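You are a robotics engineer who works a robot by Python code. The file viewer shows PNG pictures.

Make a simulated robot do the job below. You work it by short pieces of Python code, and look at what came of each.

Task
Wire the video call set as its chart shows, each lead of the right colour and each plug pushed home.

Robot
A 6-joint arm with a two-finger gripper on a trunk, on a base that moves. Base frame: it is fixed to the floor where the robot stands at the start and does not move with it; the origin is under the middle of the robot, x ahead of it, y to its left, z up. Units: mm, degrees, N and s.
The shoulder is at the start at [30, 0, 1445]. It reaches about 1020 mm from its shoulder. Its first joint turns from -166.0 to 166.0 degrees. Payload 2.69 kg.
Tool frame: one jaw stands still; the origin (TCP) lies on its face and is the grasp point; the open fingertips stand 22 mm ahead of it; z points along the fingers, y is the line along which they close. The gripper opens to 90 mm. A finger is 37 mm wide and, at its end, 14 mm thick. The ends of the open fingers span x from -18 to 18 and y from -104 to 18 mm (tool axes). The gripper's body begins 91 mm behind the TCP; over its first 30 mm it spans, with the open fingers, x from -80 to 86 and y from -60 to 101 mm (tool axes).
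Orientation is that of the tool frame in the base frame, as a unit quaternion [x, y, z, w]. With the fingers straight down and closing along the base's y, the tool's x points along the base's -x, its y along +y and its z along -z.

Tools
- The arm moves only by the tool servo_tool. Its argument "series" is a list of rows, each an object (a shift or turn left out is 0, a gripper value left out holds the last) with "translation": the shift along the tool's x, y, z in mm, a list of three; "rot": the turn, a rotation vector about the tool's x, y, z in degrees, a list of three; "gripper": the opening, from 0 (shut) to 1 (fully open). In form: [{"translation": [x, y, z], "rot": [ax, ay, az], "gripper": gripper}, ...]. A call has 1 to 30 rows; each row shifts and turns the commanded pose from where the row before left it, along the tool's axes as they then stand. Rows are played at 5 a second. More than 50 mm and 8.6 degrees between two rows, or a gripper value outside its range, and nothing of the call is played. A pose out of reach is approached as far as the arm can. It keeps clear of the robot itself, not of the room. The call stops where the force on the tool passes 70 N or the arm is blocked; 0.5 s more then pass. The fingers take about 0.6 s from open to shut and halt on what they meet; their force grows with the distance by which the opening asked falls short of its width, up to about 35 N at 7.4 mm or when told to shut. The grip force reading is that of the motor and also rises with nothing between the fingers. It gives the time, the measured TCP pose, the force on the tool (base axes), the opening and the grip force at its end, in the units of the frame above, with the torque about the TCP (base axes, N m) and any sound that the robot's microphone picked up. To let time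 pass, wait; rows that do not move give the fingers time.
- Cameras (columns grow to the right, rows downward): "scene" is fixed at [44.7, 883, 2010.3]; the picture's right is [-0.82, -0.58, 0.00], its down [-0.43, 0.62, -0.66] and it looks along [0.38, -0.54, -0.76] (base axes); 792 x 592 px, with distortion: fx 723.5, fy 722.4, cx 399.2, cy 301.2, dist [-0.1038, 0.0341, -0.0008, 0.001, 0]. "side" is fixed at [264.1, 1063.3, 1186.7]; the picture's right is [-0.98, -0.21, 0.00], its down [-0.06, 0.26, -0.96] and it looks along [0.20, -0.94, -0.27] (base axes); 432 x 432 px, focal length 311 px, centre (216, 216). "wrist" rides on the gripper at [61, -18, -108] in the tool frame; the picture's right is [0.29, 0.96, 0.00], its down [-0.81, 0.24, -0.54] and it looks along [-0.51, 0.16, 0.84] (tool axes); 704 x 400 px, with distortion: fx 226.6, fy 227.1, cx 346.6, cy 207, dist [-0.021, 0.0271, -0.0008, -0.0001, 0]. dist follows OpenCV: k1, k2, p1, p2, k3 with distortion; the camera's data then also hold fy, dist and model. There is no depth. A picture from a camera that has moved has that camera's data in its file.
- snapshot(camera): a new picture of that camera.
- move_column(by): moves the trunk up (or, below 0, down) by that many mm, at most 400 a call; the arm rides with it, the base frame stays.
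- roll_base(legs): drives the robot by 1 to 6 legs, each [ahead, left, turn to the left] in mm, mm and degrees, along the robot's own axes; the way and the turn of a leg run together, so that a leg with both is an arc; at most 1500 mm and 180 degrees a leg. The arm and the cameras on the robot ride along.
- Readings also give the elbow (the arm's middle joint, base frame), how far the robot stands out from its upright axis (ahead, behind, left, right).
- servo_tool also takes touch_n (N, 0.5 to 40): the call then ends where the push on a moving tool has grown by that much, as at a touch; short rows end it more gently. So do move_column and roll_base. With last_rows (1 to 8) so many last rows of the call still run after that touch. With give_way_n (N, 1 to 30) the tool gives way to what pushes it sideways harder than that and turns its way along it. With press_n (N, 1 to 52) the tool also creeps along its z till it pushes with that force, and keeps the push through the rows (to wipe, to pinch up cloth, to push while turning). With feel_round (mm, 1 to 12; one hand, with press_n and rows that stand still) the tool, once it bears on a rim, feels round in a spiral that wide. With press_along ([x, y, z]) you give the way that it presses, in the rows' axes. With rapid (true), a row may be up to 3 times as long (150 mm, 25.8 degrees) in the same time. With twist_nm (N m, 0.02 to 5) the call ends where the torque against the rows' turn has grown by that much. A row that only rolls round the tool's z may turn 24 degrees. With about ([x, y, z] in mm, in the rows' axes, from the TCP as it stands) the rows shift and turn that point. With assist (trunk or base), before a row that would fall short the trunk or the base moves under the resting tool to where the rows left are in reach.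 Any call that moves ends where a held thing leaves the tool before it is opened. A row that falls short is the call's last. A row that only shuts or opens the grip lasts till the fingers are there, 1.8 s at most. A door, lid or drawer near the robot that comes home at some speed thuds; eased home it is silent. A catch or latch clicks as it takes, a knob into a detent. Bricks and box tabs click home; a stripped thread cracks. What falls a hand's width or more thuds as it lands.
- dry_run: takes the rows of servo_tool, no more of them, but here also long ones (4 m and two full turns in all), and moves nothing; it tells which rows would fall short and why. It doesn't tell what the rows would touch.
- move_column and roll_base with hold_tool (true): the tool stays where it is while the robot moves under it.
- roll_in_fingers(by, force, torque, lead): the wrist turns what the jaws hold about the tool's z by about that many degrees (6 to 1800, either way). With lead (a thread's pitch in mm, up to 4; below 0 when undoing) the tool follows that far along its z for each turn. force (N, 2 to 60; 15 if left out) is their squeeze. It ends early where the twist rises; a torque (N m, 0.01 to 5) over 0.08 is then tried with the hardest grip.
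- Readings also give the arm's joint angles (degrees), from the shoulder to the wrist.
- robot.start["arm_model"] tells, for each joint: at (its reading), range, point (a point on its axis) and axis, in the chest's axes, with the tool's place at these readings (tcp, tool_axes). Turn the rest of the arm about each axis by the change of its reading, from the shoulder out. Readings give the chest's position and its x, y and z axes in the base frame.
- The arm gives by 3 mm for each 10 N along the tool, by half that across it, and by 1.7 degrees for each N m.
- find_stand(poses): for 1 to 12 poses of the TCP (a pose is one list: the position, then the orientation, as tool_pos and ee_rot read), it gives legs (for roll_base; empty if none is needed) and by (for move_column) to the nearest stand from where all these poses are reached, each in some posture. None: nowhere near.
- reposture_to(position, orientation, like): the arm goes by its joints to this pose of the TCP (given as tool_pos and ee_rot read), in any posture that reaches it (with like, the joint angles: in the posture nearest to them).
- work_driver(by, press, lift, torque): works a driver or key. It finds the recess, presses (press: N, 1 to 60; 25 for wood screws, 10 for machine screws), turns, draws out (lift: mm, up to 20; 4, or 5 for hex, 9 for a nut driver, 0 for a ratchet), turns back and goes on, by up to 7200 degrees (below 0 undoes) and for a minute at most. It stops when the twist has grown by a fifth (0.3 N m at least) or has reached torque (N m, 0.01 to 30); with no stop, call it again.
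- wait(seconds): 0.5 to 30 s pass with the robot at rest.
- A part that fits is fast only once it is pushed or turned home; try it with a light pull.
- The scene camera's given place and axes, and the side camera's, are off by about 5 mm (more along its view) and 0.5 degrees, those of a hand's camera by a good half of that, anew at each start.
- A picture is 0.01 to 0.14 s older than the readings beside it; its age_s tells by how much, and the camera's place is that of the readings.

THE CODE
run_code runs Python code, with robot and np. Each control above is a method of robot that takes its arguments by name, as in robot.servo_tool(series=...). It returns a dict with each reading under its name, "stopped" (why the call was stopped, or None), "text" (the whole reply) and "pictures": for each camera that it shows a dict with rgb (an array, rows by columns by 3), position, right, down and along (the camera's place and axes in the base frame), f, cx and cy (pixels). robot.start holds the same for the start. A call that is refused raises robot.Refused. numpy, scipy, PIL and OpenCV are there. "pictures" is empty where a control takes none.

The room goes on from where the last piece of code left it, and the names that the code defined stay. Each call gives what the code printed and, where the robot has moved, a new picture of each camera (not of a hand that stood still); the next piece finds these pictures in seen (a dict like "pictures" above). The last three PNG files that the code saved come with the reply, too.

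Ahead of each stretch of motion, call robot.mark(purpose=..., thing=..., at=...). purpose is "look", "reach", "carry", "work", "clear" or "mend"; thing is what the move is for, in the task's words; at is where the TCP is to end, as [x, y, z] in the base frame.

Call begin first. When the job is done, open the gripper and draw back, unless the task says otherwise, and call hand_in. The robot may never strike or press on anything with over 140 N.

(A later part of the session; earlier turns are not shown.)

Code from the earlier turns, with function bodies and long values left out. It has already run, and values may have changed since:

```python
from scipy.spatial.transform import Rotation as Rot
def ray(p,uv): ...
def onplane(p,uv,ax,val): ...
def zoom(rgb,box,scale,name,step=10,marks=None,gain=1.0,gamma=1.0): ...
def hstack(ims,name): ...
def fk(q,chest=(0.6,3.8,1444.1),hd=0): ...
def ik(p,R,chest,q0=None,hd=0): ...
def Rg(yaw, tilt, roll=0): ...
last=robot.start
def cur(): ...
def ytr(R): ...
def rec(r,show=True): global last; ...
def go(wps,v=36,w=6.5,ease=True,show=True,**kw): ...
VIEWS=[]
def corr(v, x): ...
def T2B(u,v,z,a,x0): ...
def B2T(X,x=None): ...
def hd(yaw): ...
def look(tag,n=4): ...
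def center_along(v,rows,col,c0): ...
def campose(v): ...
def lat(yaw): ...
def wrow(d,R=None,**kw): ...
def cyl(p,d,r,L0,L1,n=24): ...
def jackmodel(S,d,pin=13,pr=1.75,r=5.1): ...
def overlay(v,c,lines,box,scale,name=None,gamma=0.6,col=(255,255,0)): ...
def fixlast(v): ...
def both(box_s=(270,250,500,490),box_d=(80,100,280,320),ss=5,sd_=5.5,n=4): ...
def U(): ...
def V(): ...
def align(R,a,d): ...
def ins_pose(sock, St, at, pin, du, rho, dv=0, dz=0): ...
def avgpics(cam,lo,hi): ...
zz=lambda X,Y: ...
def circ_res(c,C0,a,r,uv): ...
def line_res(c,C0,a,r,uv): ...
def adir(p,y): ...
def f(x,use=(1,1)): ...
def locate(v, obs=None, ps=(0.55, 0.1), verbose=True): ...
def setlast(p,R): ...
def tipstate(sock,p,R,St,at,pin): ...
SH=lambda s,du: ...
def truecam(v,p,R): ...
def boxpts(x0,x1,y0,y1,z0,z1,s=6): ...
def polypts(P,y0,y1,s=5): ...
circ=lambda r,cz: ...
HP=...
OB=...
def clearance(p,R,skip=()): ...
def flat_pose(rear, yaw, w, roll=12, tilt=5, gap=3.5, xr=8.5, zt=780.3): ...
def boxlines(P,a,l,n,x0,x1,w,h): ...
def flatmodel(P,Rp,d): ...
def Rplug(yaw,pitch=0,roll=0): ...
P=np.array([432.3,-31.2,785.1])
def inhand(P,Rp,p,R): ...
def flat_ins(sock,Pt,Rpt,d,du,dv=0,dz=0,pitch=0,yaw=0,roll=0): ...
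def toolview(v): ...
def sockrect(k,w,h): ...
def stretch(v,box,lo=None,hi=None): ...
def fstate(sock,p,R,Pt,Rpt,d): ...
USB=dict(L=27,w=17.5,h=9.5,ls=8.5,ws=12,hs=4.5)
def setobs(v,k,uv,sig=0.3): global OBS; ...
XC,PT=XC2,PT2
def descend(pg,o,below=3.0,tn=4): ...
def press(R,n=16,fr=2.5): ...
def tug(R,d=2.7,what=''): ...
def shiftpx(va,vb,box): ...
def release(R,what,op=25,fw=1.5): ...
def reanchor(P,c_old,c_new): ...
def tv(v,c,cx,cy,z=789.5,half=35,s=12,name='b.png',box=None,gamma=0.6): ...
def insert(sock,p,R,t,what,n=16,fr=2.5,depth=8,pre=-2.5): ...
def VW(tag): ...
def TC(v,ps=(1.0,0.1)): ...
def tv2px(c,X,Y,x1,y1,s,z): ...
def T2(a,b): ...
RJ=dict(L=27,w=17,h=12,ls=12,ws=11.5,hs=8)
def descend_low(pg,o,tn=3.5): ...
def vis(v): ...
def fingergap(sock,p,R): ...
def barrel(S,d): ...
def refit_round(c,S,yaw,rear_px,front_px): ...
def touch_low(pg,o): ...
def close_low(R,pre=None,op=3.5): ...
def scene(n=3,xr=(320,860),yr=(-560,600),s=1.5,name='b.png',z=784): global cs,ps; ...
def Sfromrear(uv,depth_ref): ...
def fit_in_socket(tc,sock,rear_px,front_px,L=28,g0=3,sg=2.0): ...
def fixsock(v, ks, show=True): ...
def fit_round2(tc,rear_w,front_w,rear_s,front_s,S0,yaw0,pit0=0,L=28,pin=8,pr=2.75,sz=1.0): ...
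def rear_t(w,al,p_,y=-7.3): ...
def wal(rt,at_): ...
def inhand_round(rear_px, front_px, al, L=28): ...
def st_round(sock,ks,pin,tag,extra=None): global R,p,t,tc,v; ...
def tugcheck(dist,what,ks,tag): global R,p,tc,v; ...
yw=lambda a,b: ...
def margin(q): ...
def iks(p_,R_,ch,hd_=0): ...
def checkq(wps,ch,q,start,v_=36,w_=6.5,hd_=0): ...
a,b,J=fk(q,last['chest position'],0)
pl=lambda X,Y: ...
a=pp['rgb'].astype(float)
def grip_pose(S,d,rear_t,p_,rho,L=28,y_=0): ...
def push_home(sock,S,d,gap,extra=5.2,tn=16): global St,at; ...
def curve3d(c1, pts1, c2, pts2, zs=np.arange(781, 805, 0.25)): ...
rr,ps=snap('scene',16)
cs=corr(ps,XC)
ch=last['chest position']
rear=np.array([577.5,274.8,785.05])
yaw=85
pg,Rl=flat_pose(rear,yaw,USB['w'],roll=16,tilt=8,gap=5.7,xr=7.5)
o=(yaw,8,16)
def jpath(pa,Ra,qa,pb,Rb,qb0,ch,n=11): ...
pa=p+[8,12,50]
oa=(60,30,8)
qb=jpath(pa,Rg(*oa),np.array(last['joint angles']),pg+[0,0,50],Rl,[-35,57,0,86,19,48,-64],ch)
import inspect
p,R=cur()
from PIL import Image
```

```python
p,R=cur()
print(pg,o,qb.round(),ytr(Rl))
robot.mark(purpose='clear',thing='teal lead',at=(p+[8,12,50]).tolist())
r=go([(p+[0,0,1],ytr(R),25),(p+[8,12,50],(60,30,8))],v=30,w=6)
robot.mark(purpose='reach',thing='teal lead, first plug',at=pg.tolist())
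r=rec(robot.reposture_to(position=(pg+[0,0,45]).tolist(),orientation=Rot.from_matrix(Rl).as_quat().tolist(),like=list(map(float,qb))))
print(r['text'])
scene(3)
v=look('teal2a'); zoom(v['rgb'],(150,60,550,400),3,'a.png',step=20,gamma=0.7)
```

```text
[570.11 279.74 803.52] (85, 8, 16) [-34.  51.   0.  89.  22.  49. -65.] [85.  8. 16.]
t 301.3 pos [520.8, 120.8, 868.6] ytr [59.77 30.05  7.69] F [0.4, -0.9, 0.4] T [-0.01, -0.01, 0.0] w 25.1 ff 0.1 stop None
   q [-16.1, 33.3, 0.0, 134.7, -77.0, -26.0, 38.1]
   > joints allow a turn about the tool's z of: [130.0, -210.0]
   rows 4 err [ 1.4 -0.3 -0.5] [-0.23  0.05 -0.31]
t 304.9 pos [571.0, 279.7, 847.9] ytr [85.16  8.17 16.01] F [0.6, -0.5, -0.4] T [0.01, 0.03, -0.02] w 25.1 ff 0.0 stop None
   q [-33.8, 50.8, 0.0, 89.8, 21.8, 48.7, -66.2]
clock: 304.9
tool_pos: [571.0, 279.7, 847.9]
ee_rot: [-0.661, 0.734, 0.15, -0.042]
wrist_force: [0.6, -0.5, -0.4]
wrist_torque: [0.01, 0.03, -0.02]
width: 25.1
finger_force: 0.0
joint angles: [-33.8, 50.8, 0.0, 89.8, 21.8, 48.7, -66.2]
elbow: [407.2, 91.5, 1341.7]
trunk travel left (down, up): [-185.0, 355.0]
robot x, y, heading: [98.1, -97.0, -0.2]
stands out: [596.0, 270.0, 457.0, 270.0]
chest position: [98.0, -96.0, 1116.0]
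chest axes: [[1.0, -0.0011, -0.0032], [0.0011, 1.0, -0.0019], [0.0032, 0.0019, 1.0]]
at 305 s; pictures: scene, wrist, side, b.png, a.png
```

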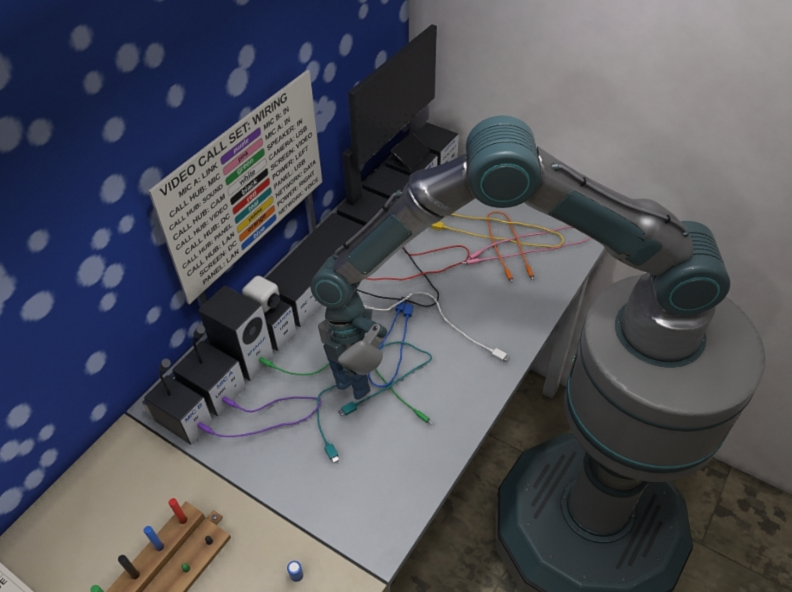

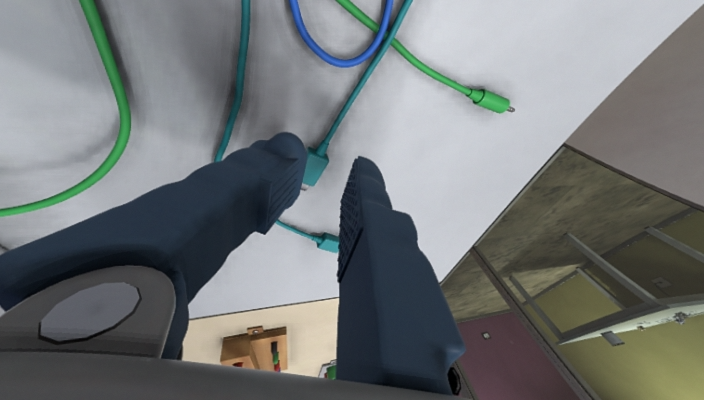

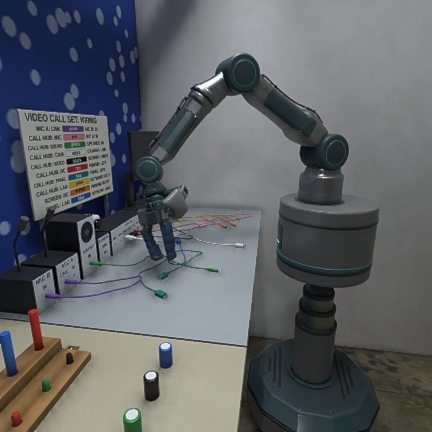

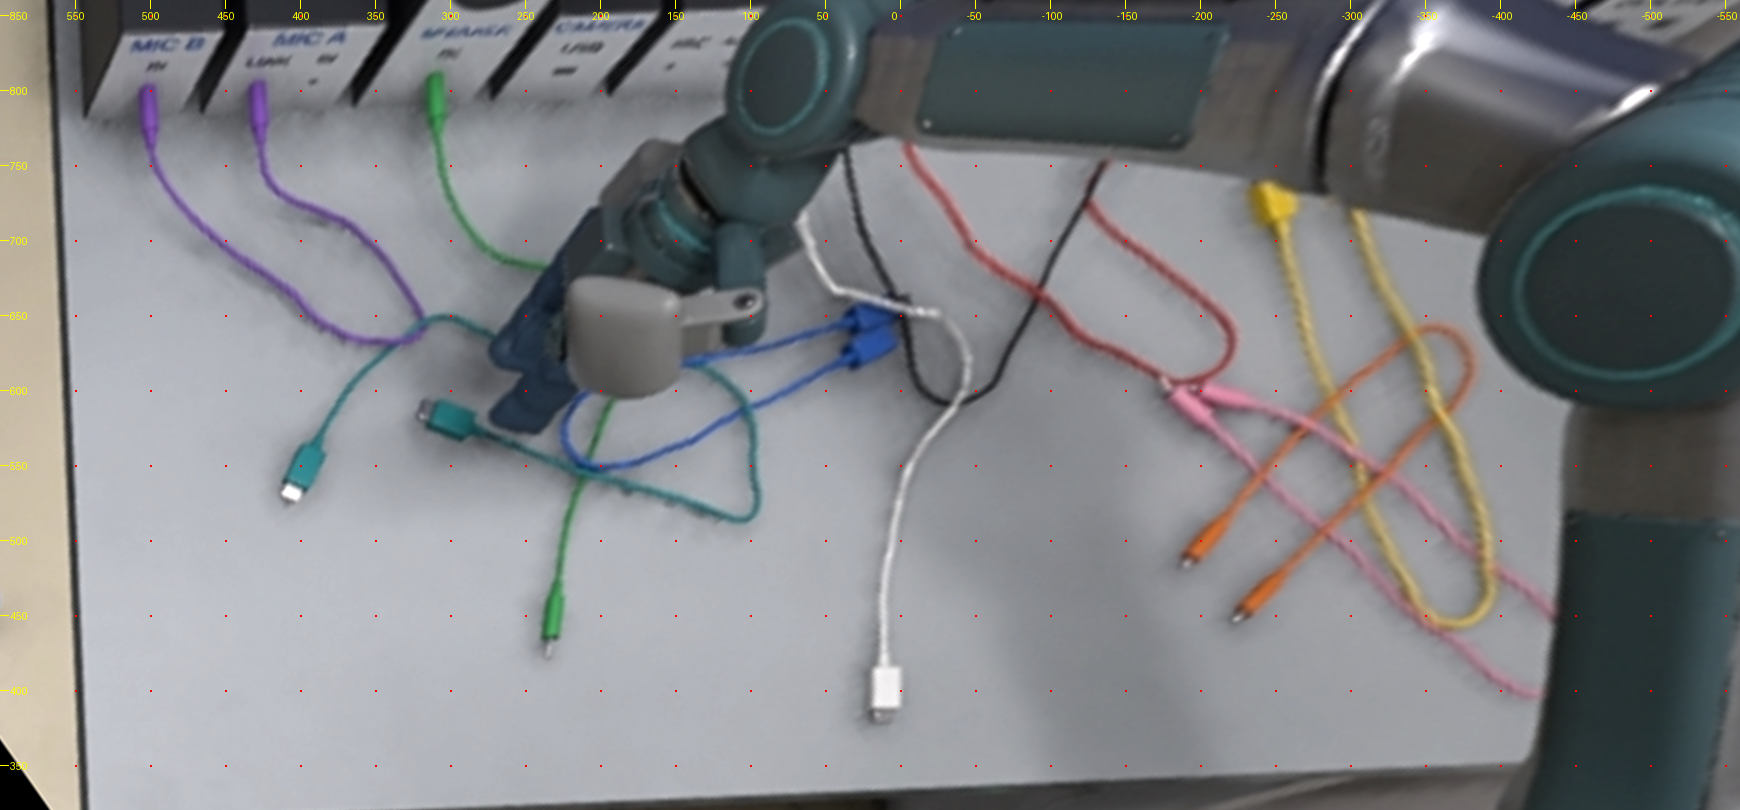

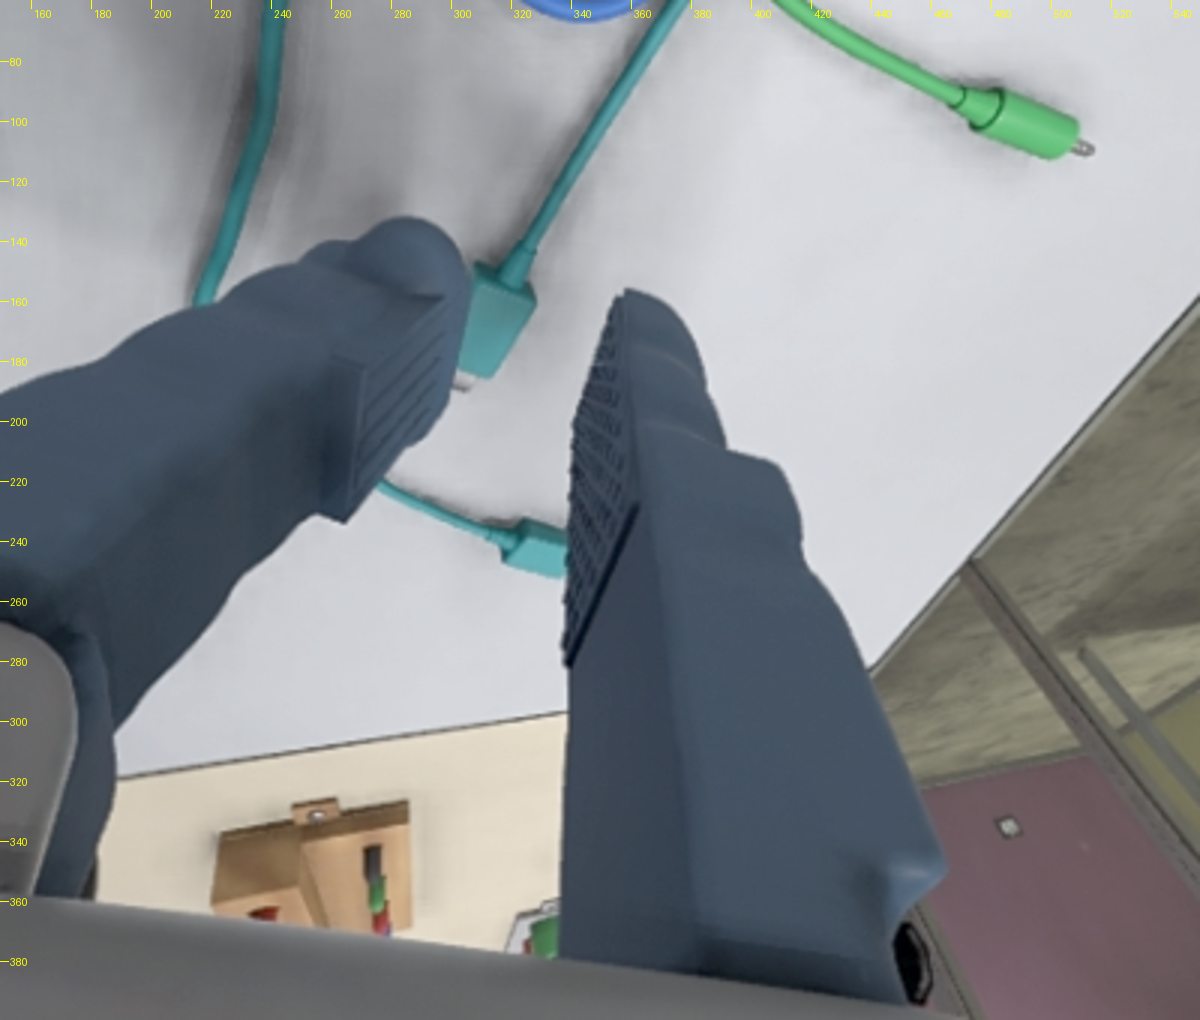

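```python
c=corr(v,XC)
for px,z in [((327.5,159.5),789.8),((313,185),789.8),((324.7,141),785),((373.5,62),783)]:
    print(px,onplane(c,np.array(px),z))
P=np.array([576.3,286.5,785.05]); yaw=72
L=flatmodel(P,Rplug(yaw),USB)
a=overlay(v,c,L,(280,120,360,200),10); b=overlay(ps,cs,L,(330,392,370,425),24)
hstack([a,b],'a.png') if 'name' in inspect.signature(hstack).parameters or True else None
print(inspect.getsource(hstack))
```

```text
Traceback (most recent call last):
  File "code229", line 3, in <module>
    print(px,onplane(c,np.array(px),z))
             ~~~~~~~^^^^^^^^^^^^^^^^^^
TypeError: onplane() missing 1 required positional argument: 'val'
at 305 s; pictures: none, as the robot has not moved
```

```python
c=corr(v,XC)
for px,z in [((327.5,159.5),789.8),((313,185),789.8),((324.7,141),785),((373.5,62),783)]:
    print(px,onplane(c,np.array(px),2,z))
P=np.array([576.3,286.5,785.05]); yaw=72
L=flatmodel(P,Rplug(yaw),USB)
a=overlay(v,c,L,(280,120,360,200),10); b=overlay(ps,cs,L,(330,392,370,425),24)
hstack([a,b],'a.png')
```

```text
(327.5, 159.5) [569.61 290.98 789.8 ]
(313, 185) [577.91 315.58 789.8 ]
(324.7, 141) [572.82 278.56 785.  ]
(373.5, 62) [549.81 224.68 783.  ]
at 305 s; pictures: a.png
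```

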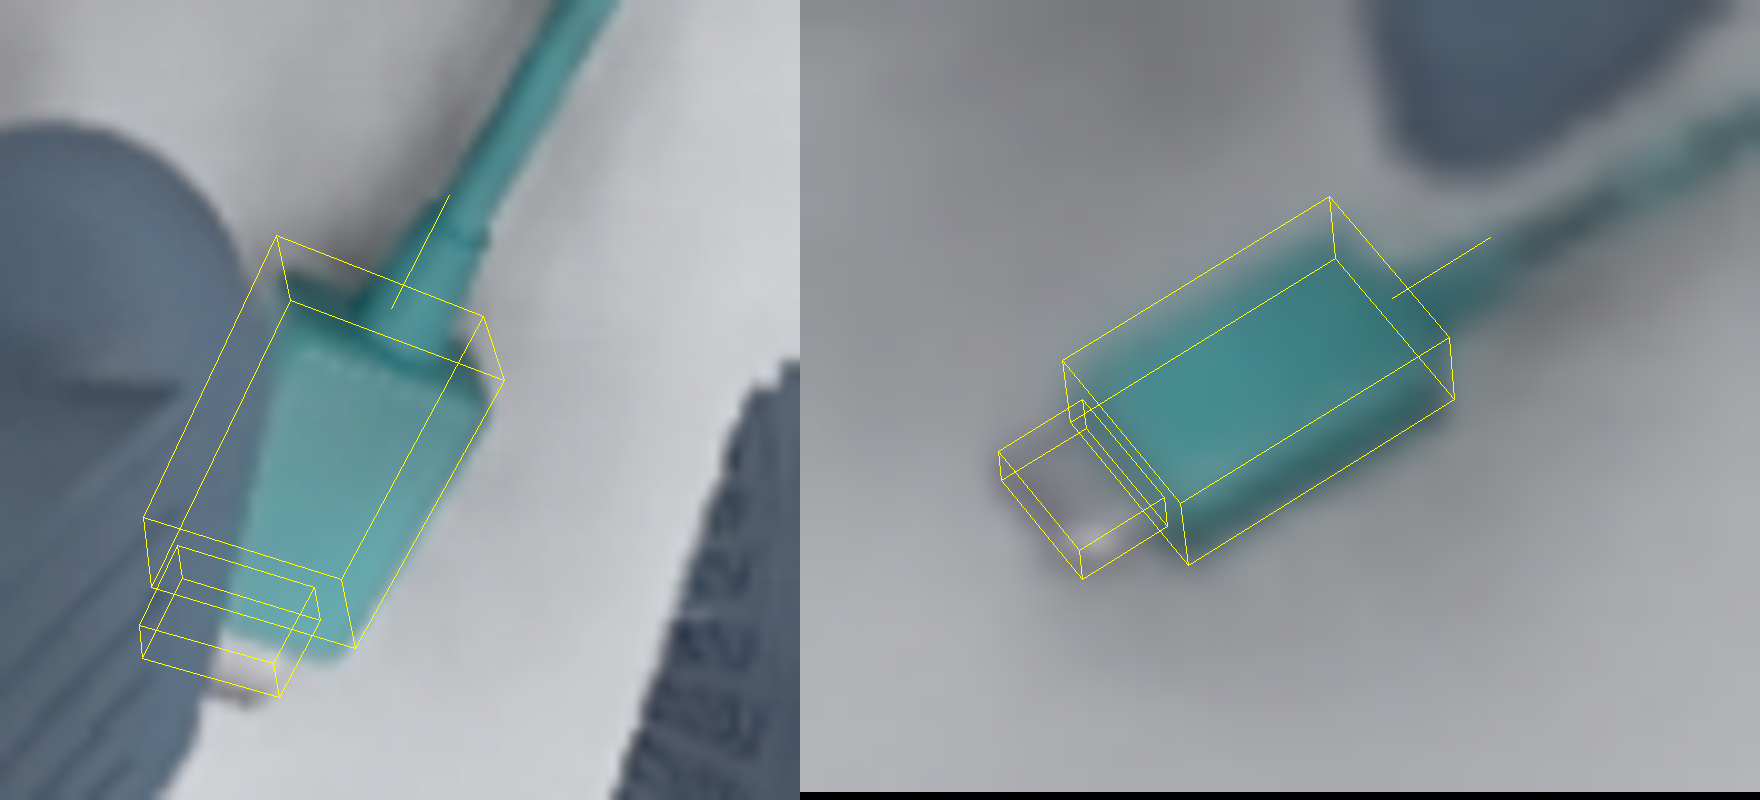

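```python
rear=np.array([576.8,288.6,785.05]); yaw=71.5
pg,Rl=flat_pose(rear,yaw,17.0,roll=16,tilt=8,gap=5.7,xr=7.0); o=(yaw,8,16)
robot.mark(purpose='reach',thing='teal lead, first plug',at=pg.tolist())
r=go([(pg+[0,0,15],o)],v=14,w=6)
v=look('teal2b'); c=corr(v,XC)
L=flatmodel(rear,Rplug(yaw),USB)
overlay(v,c,L,(270,110,390,230),9,'a.png')
print(campose(v)[0],cur()[0])
```

```text
t 306.1 pos [569.1, 292.7, 818.9] ytr [71.4   7.73 16.04] F [0.3, 0.8, 0.0] T [-0.01, 0.0, -0.03] w 25.1 ff 0.0 stop None
   q [-34.4, 52.9, 0.0, 91.3, 26.6, 42.1, -56.8]
   > joints allow a turn about the tool's z of: [230.0, -110.0]
   rows 5 err [-1.74 -1.87  0.38] [-0.1  -0.27  0.04]
[568.87 292.68 818.82] [569.1 292.7 818.9]
at 306 s; pictures: scene, wrist, side, a.png
```

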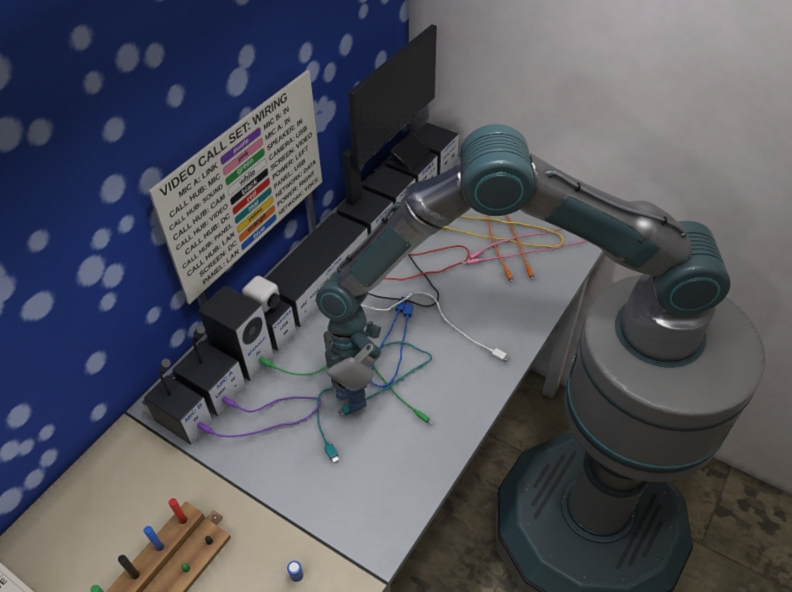

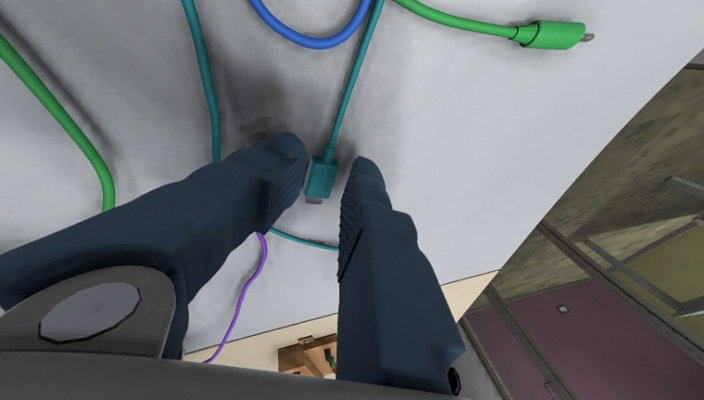

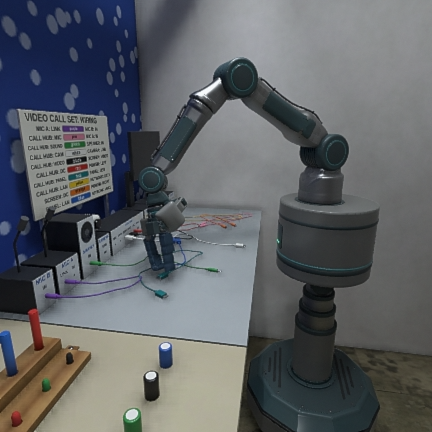

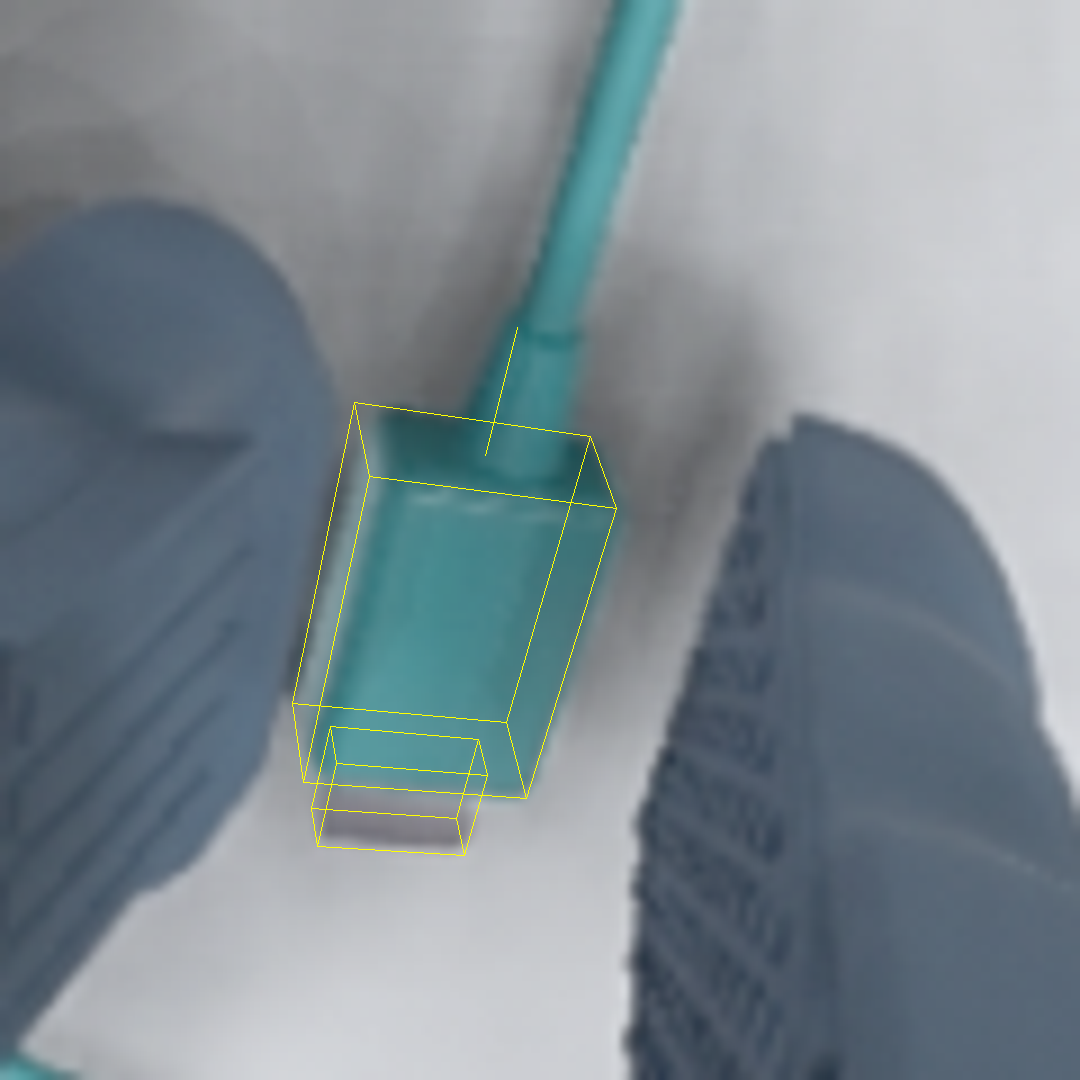

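```python
rear=rear+1.1*lat(yaw)+0.3*hd(yaw); yaw=71.0
pg,Rl=flat_pose(rear,yaw,17.0,roll=16,tilt=8,gap=5.7,xr=7.0); o=(yaw,8,16)
r=descend(pg,o)
print(pg)
def close_flat():
    R=cur()[1]
    return rec(robot.servo_tool(series=[wrow([0,0,-2],R,gripper=20.5/90),wrow([0,0,-2.2],R),{}, {'gripper':0}]))
v=look('teal2c'); c=corr(v,XC)
overlay(v,c,flatmodel(rear,Rplug(yaw),USB),(270,110,390,230),9,'a.png')
```

```text
t 307.9 pos [572.7, 296.4, 806.6] ytr [70.87  7.69 15.92] F [-0.6, -0.7, 2.2] T [-0.02, 0.01, -0.03] w 24.7 ff 0.1 stop stopped in row 7: the force on the tool changed by as much as was asked; the commanded pose now lies on the row's line, as far along as the tool got
   q [-34.6, 54.7, 0.0, 90.0, 26.8, 41.5, -56.4]
   > joints allow a turn about the tool's z of: [230.0, -110.0]
   > stopped in row 7: the force on the tool changed by as much as was asked; the commanded pose now lies on the row's line, as far along as the tool got
[569.95 295.26 803.52]
at 308 s; pictures: scene, wrist, side, a.png
```

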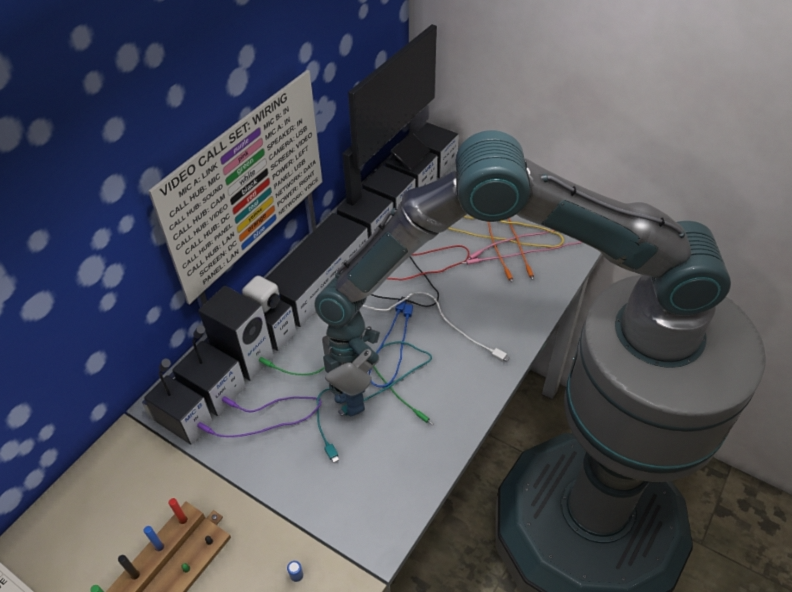

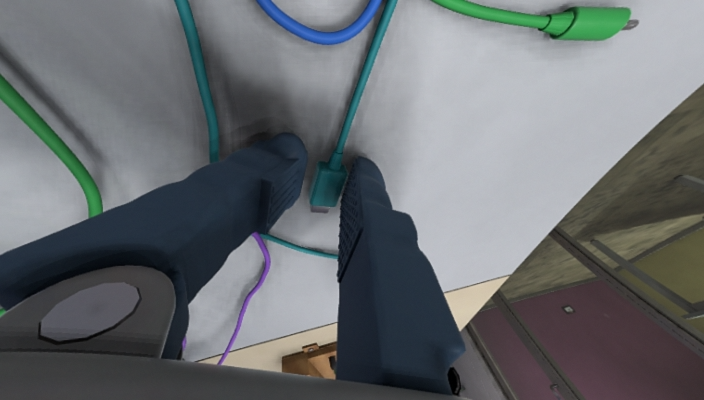

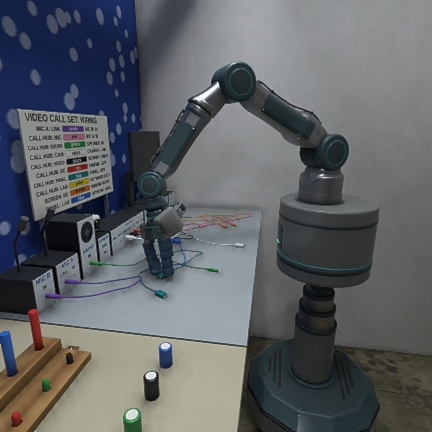

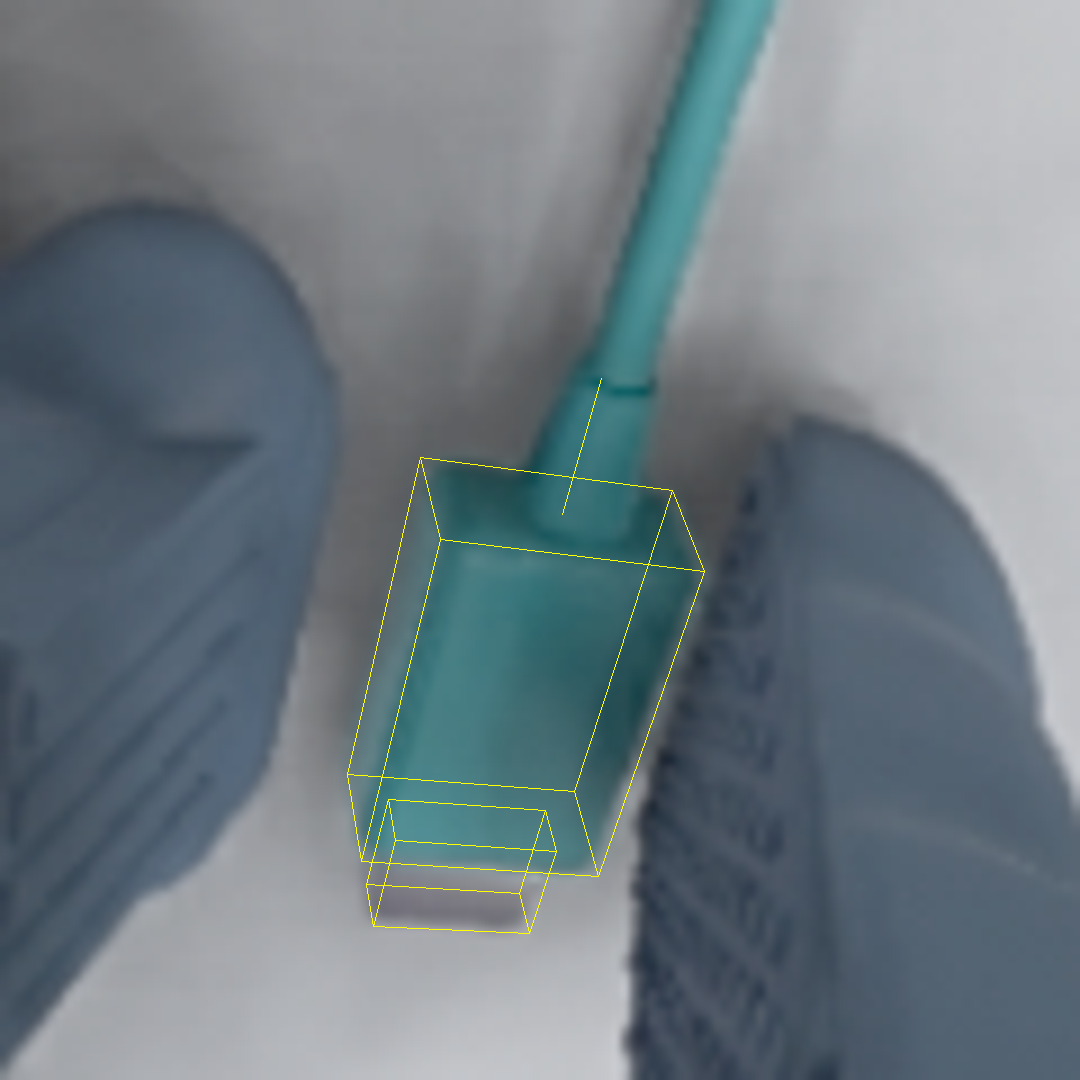

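```python
r=close_flat()
v=look('teal2d'); c=toolview(v)
p,R=campose(v)
Pt,Rpt=inhand(rear,Rplug(yaw),p,R); print(Pt,Rot.from_matrix(Rpt).as_euler('ZYX',degrees=True))
overlay(v,c,flatmodel(Pt,Rpt,USB),(270,110,390,230),9,'a.png')
```

```text
t 309.0 pos [571.0, 295.6, 802.6] ytr [70.81  8.32 16.03] F [0.1, -0.4, 4.6] T [-0.01, 0.01, -0.02] w 16.3 ff 35.0 stop None
   q [-34.5, 54.9, 0.0, 90.4, 27.9, 40.7, -57.6]
   > mean force: [0.4, 0.06, 4.73]
   > joints allow a turn about the tool's z of: [230.0, -110.0]
[  7.68 -11.28  13.94] [179.9   -8.36 163.98]
at 309 s; pictures: scene, wrist, side, a.png
```

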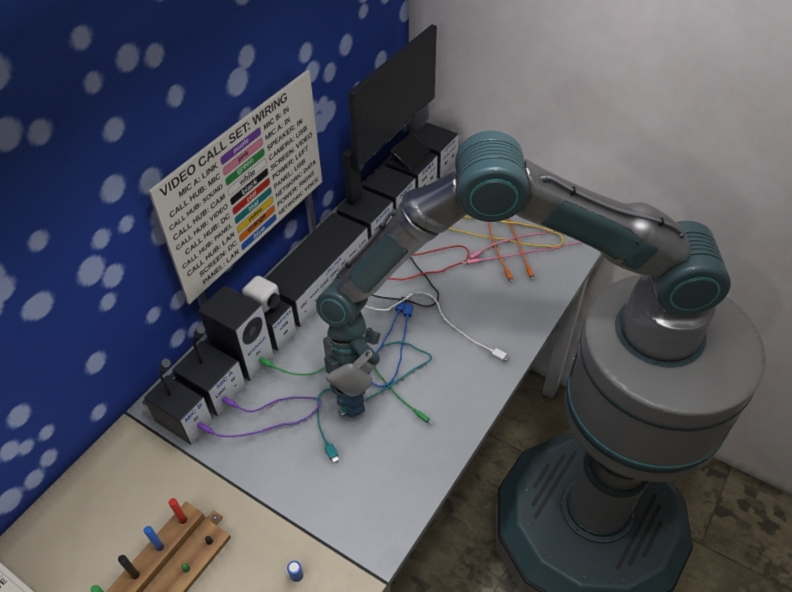

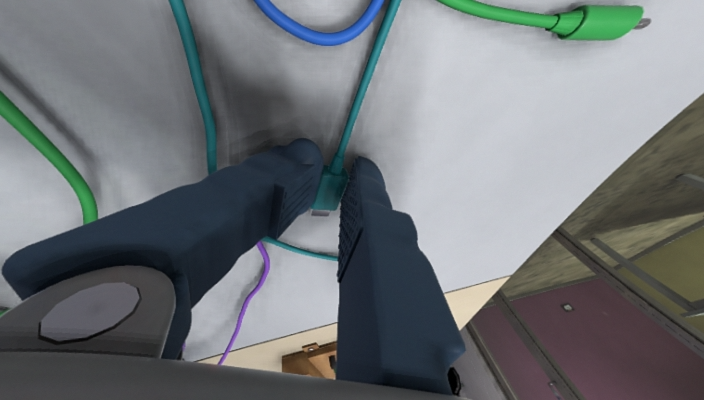

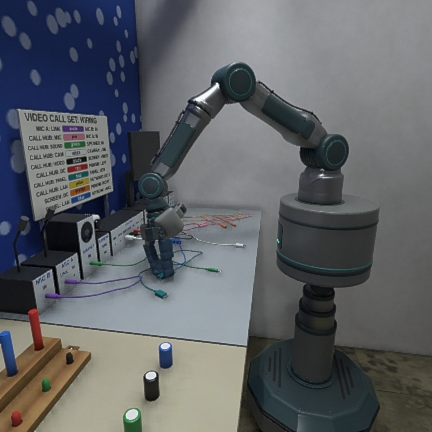

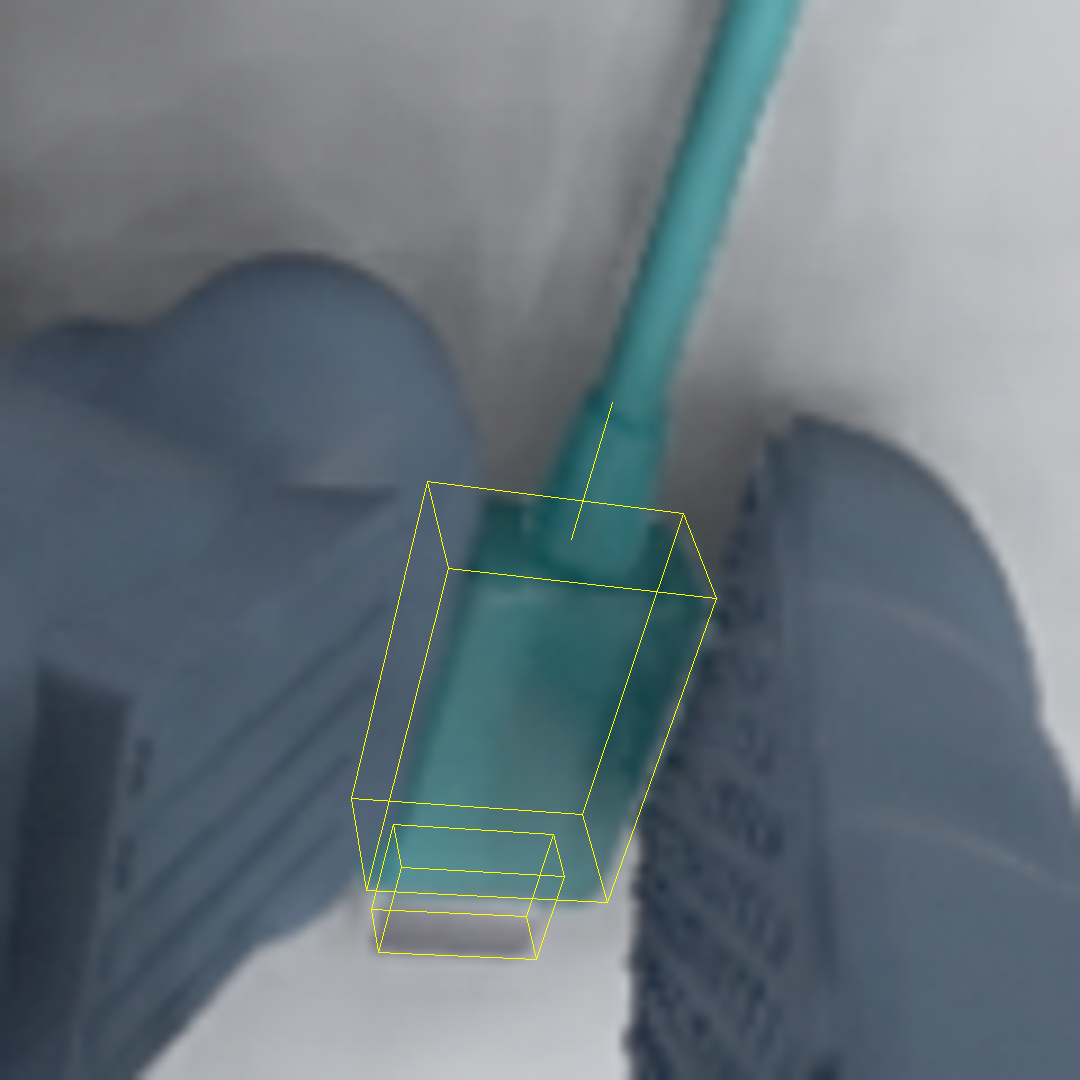

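```python
p,R=cur(); ch=np.array(last['chest position'],float); q0=np.array(last['joint angles'],float)
Pt=Pt+np.array([0,0.4,0])
pi_,oi=flat_ins('pUSB',Pt,Rpt,USB,-7,pitch=-1.5); print(pi_,oi,clearance(pi_,Rg(*oi)))
ph,oh=flat_ins('pUSB',Pt,Rpt,USB,8.5,pitch=3); print(ph,oh,clearance(ph,Rg(*oh)))
w1=[(p+[-2,-6,28],(70,8,16)),([560,150,905],(52,8,16)),([605,-10,905],(28,8,16)),([650,-140,895],(12,8,16))]
w2=[([700,-400,895],(2,8,14))]
w3=[([745,-365,860],(2,8,15)),(pi_,oi)]
q=checkq(w1+w2+w3,ch,q0,(p,R))
```

```text
[ 780.37 -321.3   831.11] [ 2.78  9.89 16.04] [(np.float64(13.7), 'motor', 'panel'), (np.float64(23.9), 'finger', 'boxes'), (np.float64(26.2), 'grey', 'panel')]
[ 797.25 -320.58  833.44] [ 1.48  5.21 16.01] [(np.float64(-3.1), 'motor', 'panel'), (np.float64(4.6), 'finger', 'boxes'), (np.float64(4.9), 'grey', 'screen')]
0 [570. 293. 820.  70.   8.  16.] [-35.  53.   0.  91.  27.  42. -56.] 0.0 (np.float64(48.3), 'finger', 'table')
1 [567. 276. 850.  68.   8.  16.] [-33.  49.   0.  95.  27.  42. -55.] 0.0 (np.float64(78.5), 'finger', 'table')
2 [564. 249. 872.  65.   8.  16.] [-31.  44.   0. 100.  27.  41. -54.] 0.0 (np.float64(100.3), 'finger', 'table')
3 [562. 218. 888.  61.   8.  16.] [-28.  41.   0. 104.  28.  40. -54.] 0.0 (np.float64(116.8), 'finger', 'table')
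4 [561. 185. 900.  57.   8.  16.] [-25.  37.   0. 109.  29.  39. -54.] 0.0 (np.float64(128.5), 'finger', 'table')
5 [560. 150. 905.  52.   8.  16.] [-22.  35.   0. 113.  30.  37. -54.] 0.0 (np.float64(133.4), 'finger', 'table')
6 [564. 115. 905.  47.   8.  16.] [-18.  34.   0. 115.  31.  36. -55.] 0.0 (np.float64(133.4), 'finger', 'table')
7 [573.  81. 905.  42.   8.  16.] [-13.  33.   0. 117.  32.  35. -54.] 0.0 (np.float64(133.4), 'finger', 'table')
8 [584.  48. 905.  36.   8.  16.] [ -9.  33.   0. 117.  33.  35. -54.] 0.0 (np.float64(133.4), 'finger', 'table')
9 [597.  15. 905.  32.   8.  16.] [ -5.  33.   0. 117.  33.  35. -53.] 0.0 (np.float64(133.4), 'finger', 'table')
10 [608. -18. 905.  27.   8.  16.] [ -1.  33.   0. 116.  33.  35. -52.] 0.0 (np.float64(133.3), 'finger', 'table')
11 [620. -51. 903.  22.   8.  16.] [  3.  34.   0. 115.  33.  35. -51.] 0.0 (np.float64(131.0), 'finger', 'table')
12 [632. -84. 899.  18.   8.  16.] [  6.  35.   0. 113.  32.  35. -50.] 0.0 (np.float64(127.4), 'finger', 'table')
13 [ 643. -117.  896.   14.    8.   16.] [ 10.  37.   0. 111.  32.  36. -49.] 0.0 (np.float64(124.2), 'finger', 'table')
14 [ 653. -151.  895.   11.    8.   16.] [ 13.  38.   0. 108.  31.  37. -49.] 0.0 (np.float64(123.5), 'finger', 'table')
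15 [ 659. -186.  895.   10.    8.   16.] [ 17.  39.   0. 106.  29.  38. -49.] 0.0 (np.float64(123.6), 'finger', 'table')
16 [ 663. -221.  895.    8.    8.   16.] [ 20.  40.   0. 103.  28.  40. -49.] 0.0 (np.float64(123.9), 'finger', 'table')
17 [ 667. -256.  895.    7.    8.   15.] [ 23.  42.   0. 100.  27.  42. -49.] 0.0 (np.float64(124.2), 'finger', 'table')
18 [ 671. -291.  895.    5.    8.   15.] [ 26.  43.   0.  97.  25.  44. -49.] 0.0 (np.float64(114.8), 'wrist', 'wall')
19 [ 675. -325.  895.    4.    8.   15.] [ 29.  45.   0.  93.  24.  46. -49.] 0.0 (np.float64(81.9), 'wrist', 'wall')
20 [ 680. -360.  895.    3.    8.   14.] [ 31.  47.   0.  89.  22.  48. -49.] 0.0 (np.float64(49.3), 'wrist', 'wall')
21 [ 691. -394.  895.    2.    8.   14.] [ 33.  50.   0.  82.  21.  51. -48.] 0.0 (np.float64(17.8), 'wrist', 'wall')
22 [ 718. -390.  884.    2.    8.   14.] [ 32.  54.   0.  77.  21.  53. -46.] 0.0 (np.float64(19.6), 'wrist', 'wall')
23 [ 740. -370.  865.    2.    8.   15.] [ 30.  57.   0.  74.  21.  52. -44.] 0.0 (np.float64(35.5), 'wrist', 'wall')
24 [ 761. -348.  847.    2.    8.   15.] [ 27.  59.   0.  72.  23.  51. -43.] 0.0 (np.float64(35.9), 'motor', 'panel')
25 [ 775. -329.  836.    3.    9.   16.] [ 26.  61.   0.  71.  24.  50. -43.] 0.0 (np.float64(18.9), 'motor', 'panel')
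26 [ 780. -321.  831.    3.   10.   16.] [ 25.  61.   0.  71.  25.  49. -43.] 0.0 (np.float64(13.7), 'motor', 'panel')
at 309 s; pictures: none, as the robot has not moved
```

```python
print(OB); print({k:(h.min(0).round(),h.max(0).round()) for k,h in HP.items()}); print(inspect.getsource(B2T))
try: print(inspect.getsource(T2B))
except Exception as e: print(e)
s0=robot.start['pictures']['scene']
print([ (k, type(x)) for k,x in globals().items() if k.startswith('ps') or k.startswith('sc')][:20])
print([w['tag'] for w in VIEWS])
zoom(s0['rgb'],(370,115,470,205),12,'a.png',gamma=0.45)
```

```text
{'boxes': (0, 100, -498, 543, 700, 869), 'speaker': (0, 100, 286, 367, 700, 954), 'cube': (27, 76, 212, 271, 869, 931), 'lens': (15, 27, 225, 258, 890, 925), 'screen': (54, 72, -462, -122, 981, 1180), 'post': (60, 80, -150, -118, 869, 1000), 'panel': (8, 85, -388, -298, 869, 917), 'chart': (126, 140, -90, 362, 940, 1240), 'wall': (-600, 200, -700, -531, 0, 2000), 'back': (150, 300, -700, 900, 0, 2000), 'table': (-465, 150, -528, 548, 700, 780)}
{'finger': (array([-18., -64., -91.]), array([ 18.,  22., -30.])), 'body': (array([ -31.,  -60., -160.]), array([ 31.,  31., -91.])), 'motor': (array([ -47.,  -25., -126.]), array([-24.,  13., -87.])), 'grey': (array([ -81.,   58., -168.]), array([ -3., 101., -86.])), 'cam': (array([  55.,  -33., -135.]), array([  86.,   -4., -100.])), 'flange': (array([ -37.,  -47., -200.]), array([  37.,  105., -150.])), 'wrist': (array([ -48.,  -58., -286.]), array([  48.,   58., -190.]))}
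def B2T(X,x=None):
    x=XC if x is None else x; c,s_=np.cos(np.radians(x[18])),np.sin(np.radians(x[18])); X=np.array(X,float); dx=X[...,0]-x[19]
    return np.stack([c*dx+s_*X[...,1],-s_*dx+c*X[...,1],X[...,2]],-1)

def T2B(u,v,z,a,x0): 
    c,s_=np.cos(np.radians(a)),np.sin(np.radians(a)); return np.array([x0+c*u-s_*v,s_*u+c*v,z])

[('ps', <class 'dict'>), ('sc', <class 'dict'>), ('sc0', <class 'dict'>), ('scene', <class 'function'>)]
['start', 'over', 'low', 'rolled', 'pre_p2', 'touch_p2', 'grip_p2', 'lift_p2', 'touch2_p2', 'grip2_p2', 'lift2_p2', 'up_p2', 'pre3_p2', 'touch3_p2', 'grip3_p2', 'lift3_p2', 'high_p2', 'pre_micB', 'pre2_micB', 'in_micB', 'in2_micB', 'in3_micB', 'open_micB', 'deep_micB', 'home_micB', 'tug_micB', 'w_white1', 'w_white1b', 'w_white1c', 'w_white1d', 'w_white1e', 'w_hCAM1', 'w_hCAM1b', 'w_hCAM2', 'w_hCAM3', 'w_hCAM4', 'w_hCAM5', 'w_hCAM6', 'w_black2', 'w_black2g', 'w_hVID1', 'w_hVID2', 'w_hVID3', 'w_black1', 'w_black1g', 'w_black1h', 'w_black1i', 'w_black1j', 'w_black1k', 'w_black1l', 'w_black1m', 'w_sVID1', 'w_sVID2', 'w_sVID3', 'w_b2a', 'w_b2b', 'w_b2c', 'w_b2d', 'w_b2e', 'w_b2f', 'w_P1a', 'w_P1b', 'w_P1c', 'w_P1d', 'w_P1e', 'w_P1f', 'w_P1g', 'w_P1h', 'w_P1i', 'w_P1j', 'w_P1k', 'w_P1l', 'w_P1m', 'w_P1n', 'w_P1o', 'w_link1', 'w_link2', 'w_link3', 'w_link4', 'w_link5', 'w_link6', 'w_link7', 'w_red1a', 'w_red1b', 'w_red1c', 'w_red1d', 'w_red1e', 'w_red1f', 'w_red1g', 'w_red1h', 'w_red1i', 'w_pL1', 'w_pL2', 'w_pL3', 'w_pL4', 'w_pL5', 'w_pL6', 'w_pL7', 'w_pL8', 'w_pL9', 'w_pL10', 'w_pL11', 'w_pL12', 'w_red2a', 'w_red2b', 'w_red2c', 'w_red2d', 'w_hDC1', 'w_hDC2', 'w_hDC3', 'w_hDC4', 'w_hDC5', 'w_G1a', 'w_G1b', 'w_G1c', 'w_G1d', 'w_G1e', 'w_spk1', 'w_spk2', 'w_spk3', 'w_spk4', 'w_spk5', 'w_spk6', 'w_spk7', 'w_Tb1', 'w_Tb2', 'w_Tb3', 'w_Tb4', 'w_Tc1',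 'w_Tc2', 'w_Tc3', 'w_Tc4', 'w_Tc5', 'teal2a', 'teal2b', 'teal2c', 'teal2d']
at 309 s; pictures: a.png
```

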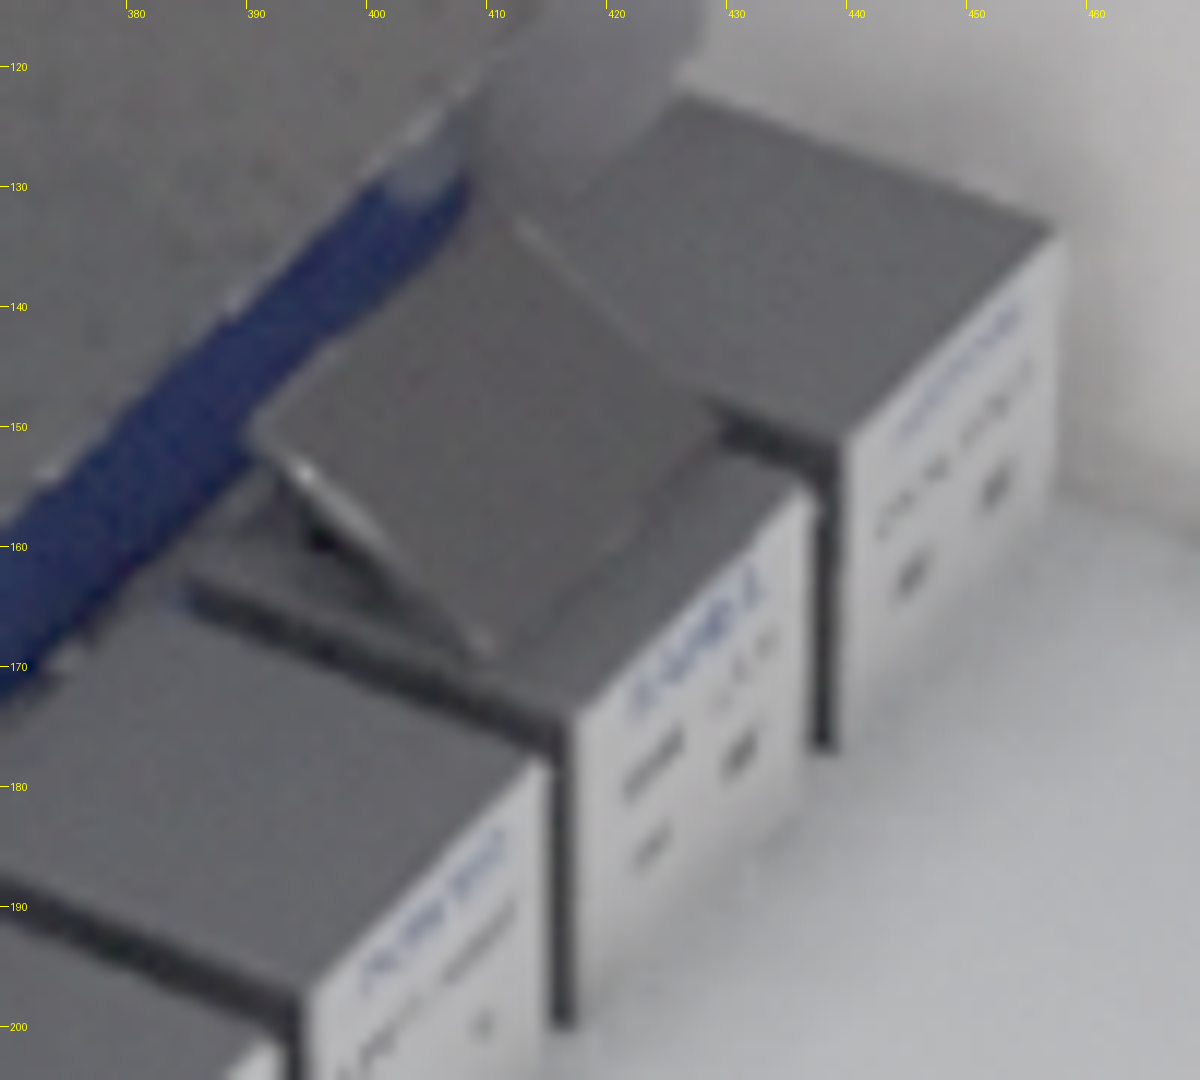

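```python
s0d=dict(s0); s0d['tag']='scene'; c0=corr(s0d,XC)
def on_v(c,px,vv):
    d=ray(c,np.array(px,float)); o_=np.array(c['position']); a=B2T(o_); b=B2T(o_+d)-a
    return a+b*(vv-a[1])/b[1]
for px in [(410.5,169),(390,150.5),(417.3,174.5)]: print([on_v(c0,px,vv).round(1) for vv in (-298,-304)])
OB.pop('panel')
OB['panel1']=(16,38,-388,-298,869,888); OB['panel2']=(38,60,-388,-298,869,902); OB['panel3']=(60,90,-388,-298,869,918)
print(clearance(ph,Rg(*oh)))
robot.mark(purpose='carry',thing='teal lead, first plug to PANEL: USB',at=pi_.tolist())
r=go(w1,v=34,w=6)
scene(3)
```

```text
[array([  23.3, -298. ,  876.5]), array([  27. , -304. ,  870.8])]
[array([  83.5, -298. ,  909.1]), array([  87.5, -304. ,  903.6])]
[array([   3.3, -298. ,  867.7]), array([   6.9, -304. ,  862. ])]
[(np.float64(4.6), 'finger', 'boxes'), (np.float64(4.9), 'grey', 'screen'), (np.float64(20.6), 'finger', 'panel1')]
t 313.8 pos [652.1, -137.5, 896.4] ytr [11.88  7.82 15.75] F [-0.1, 0.3, -0.8] T [0.04, 0.01, 0.03] w 16.3 ff 34.9 stop None
   q [12.0, 37.3, 0.0, 109.1, 30.6, 36.5, -48.2]
   > joints allow a turn about the tool's z of: [220.0, -120.0]
   rows 17 err [2.1 2.5 1.4] [-0.12 -0.18 -0.25]
at 314 s; pictures: scene, wrist, side, b.png
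```

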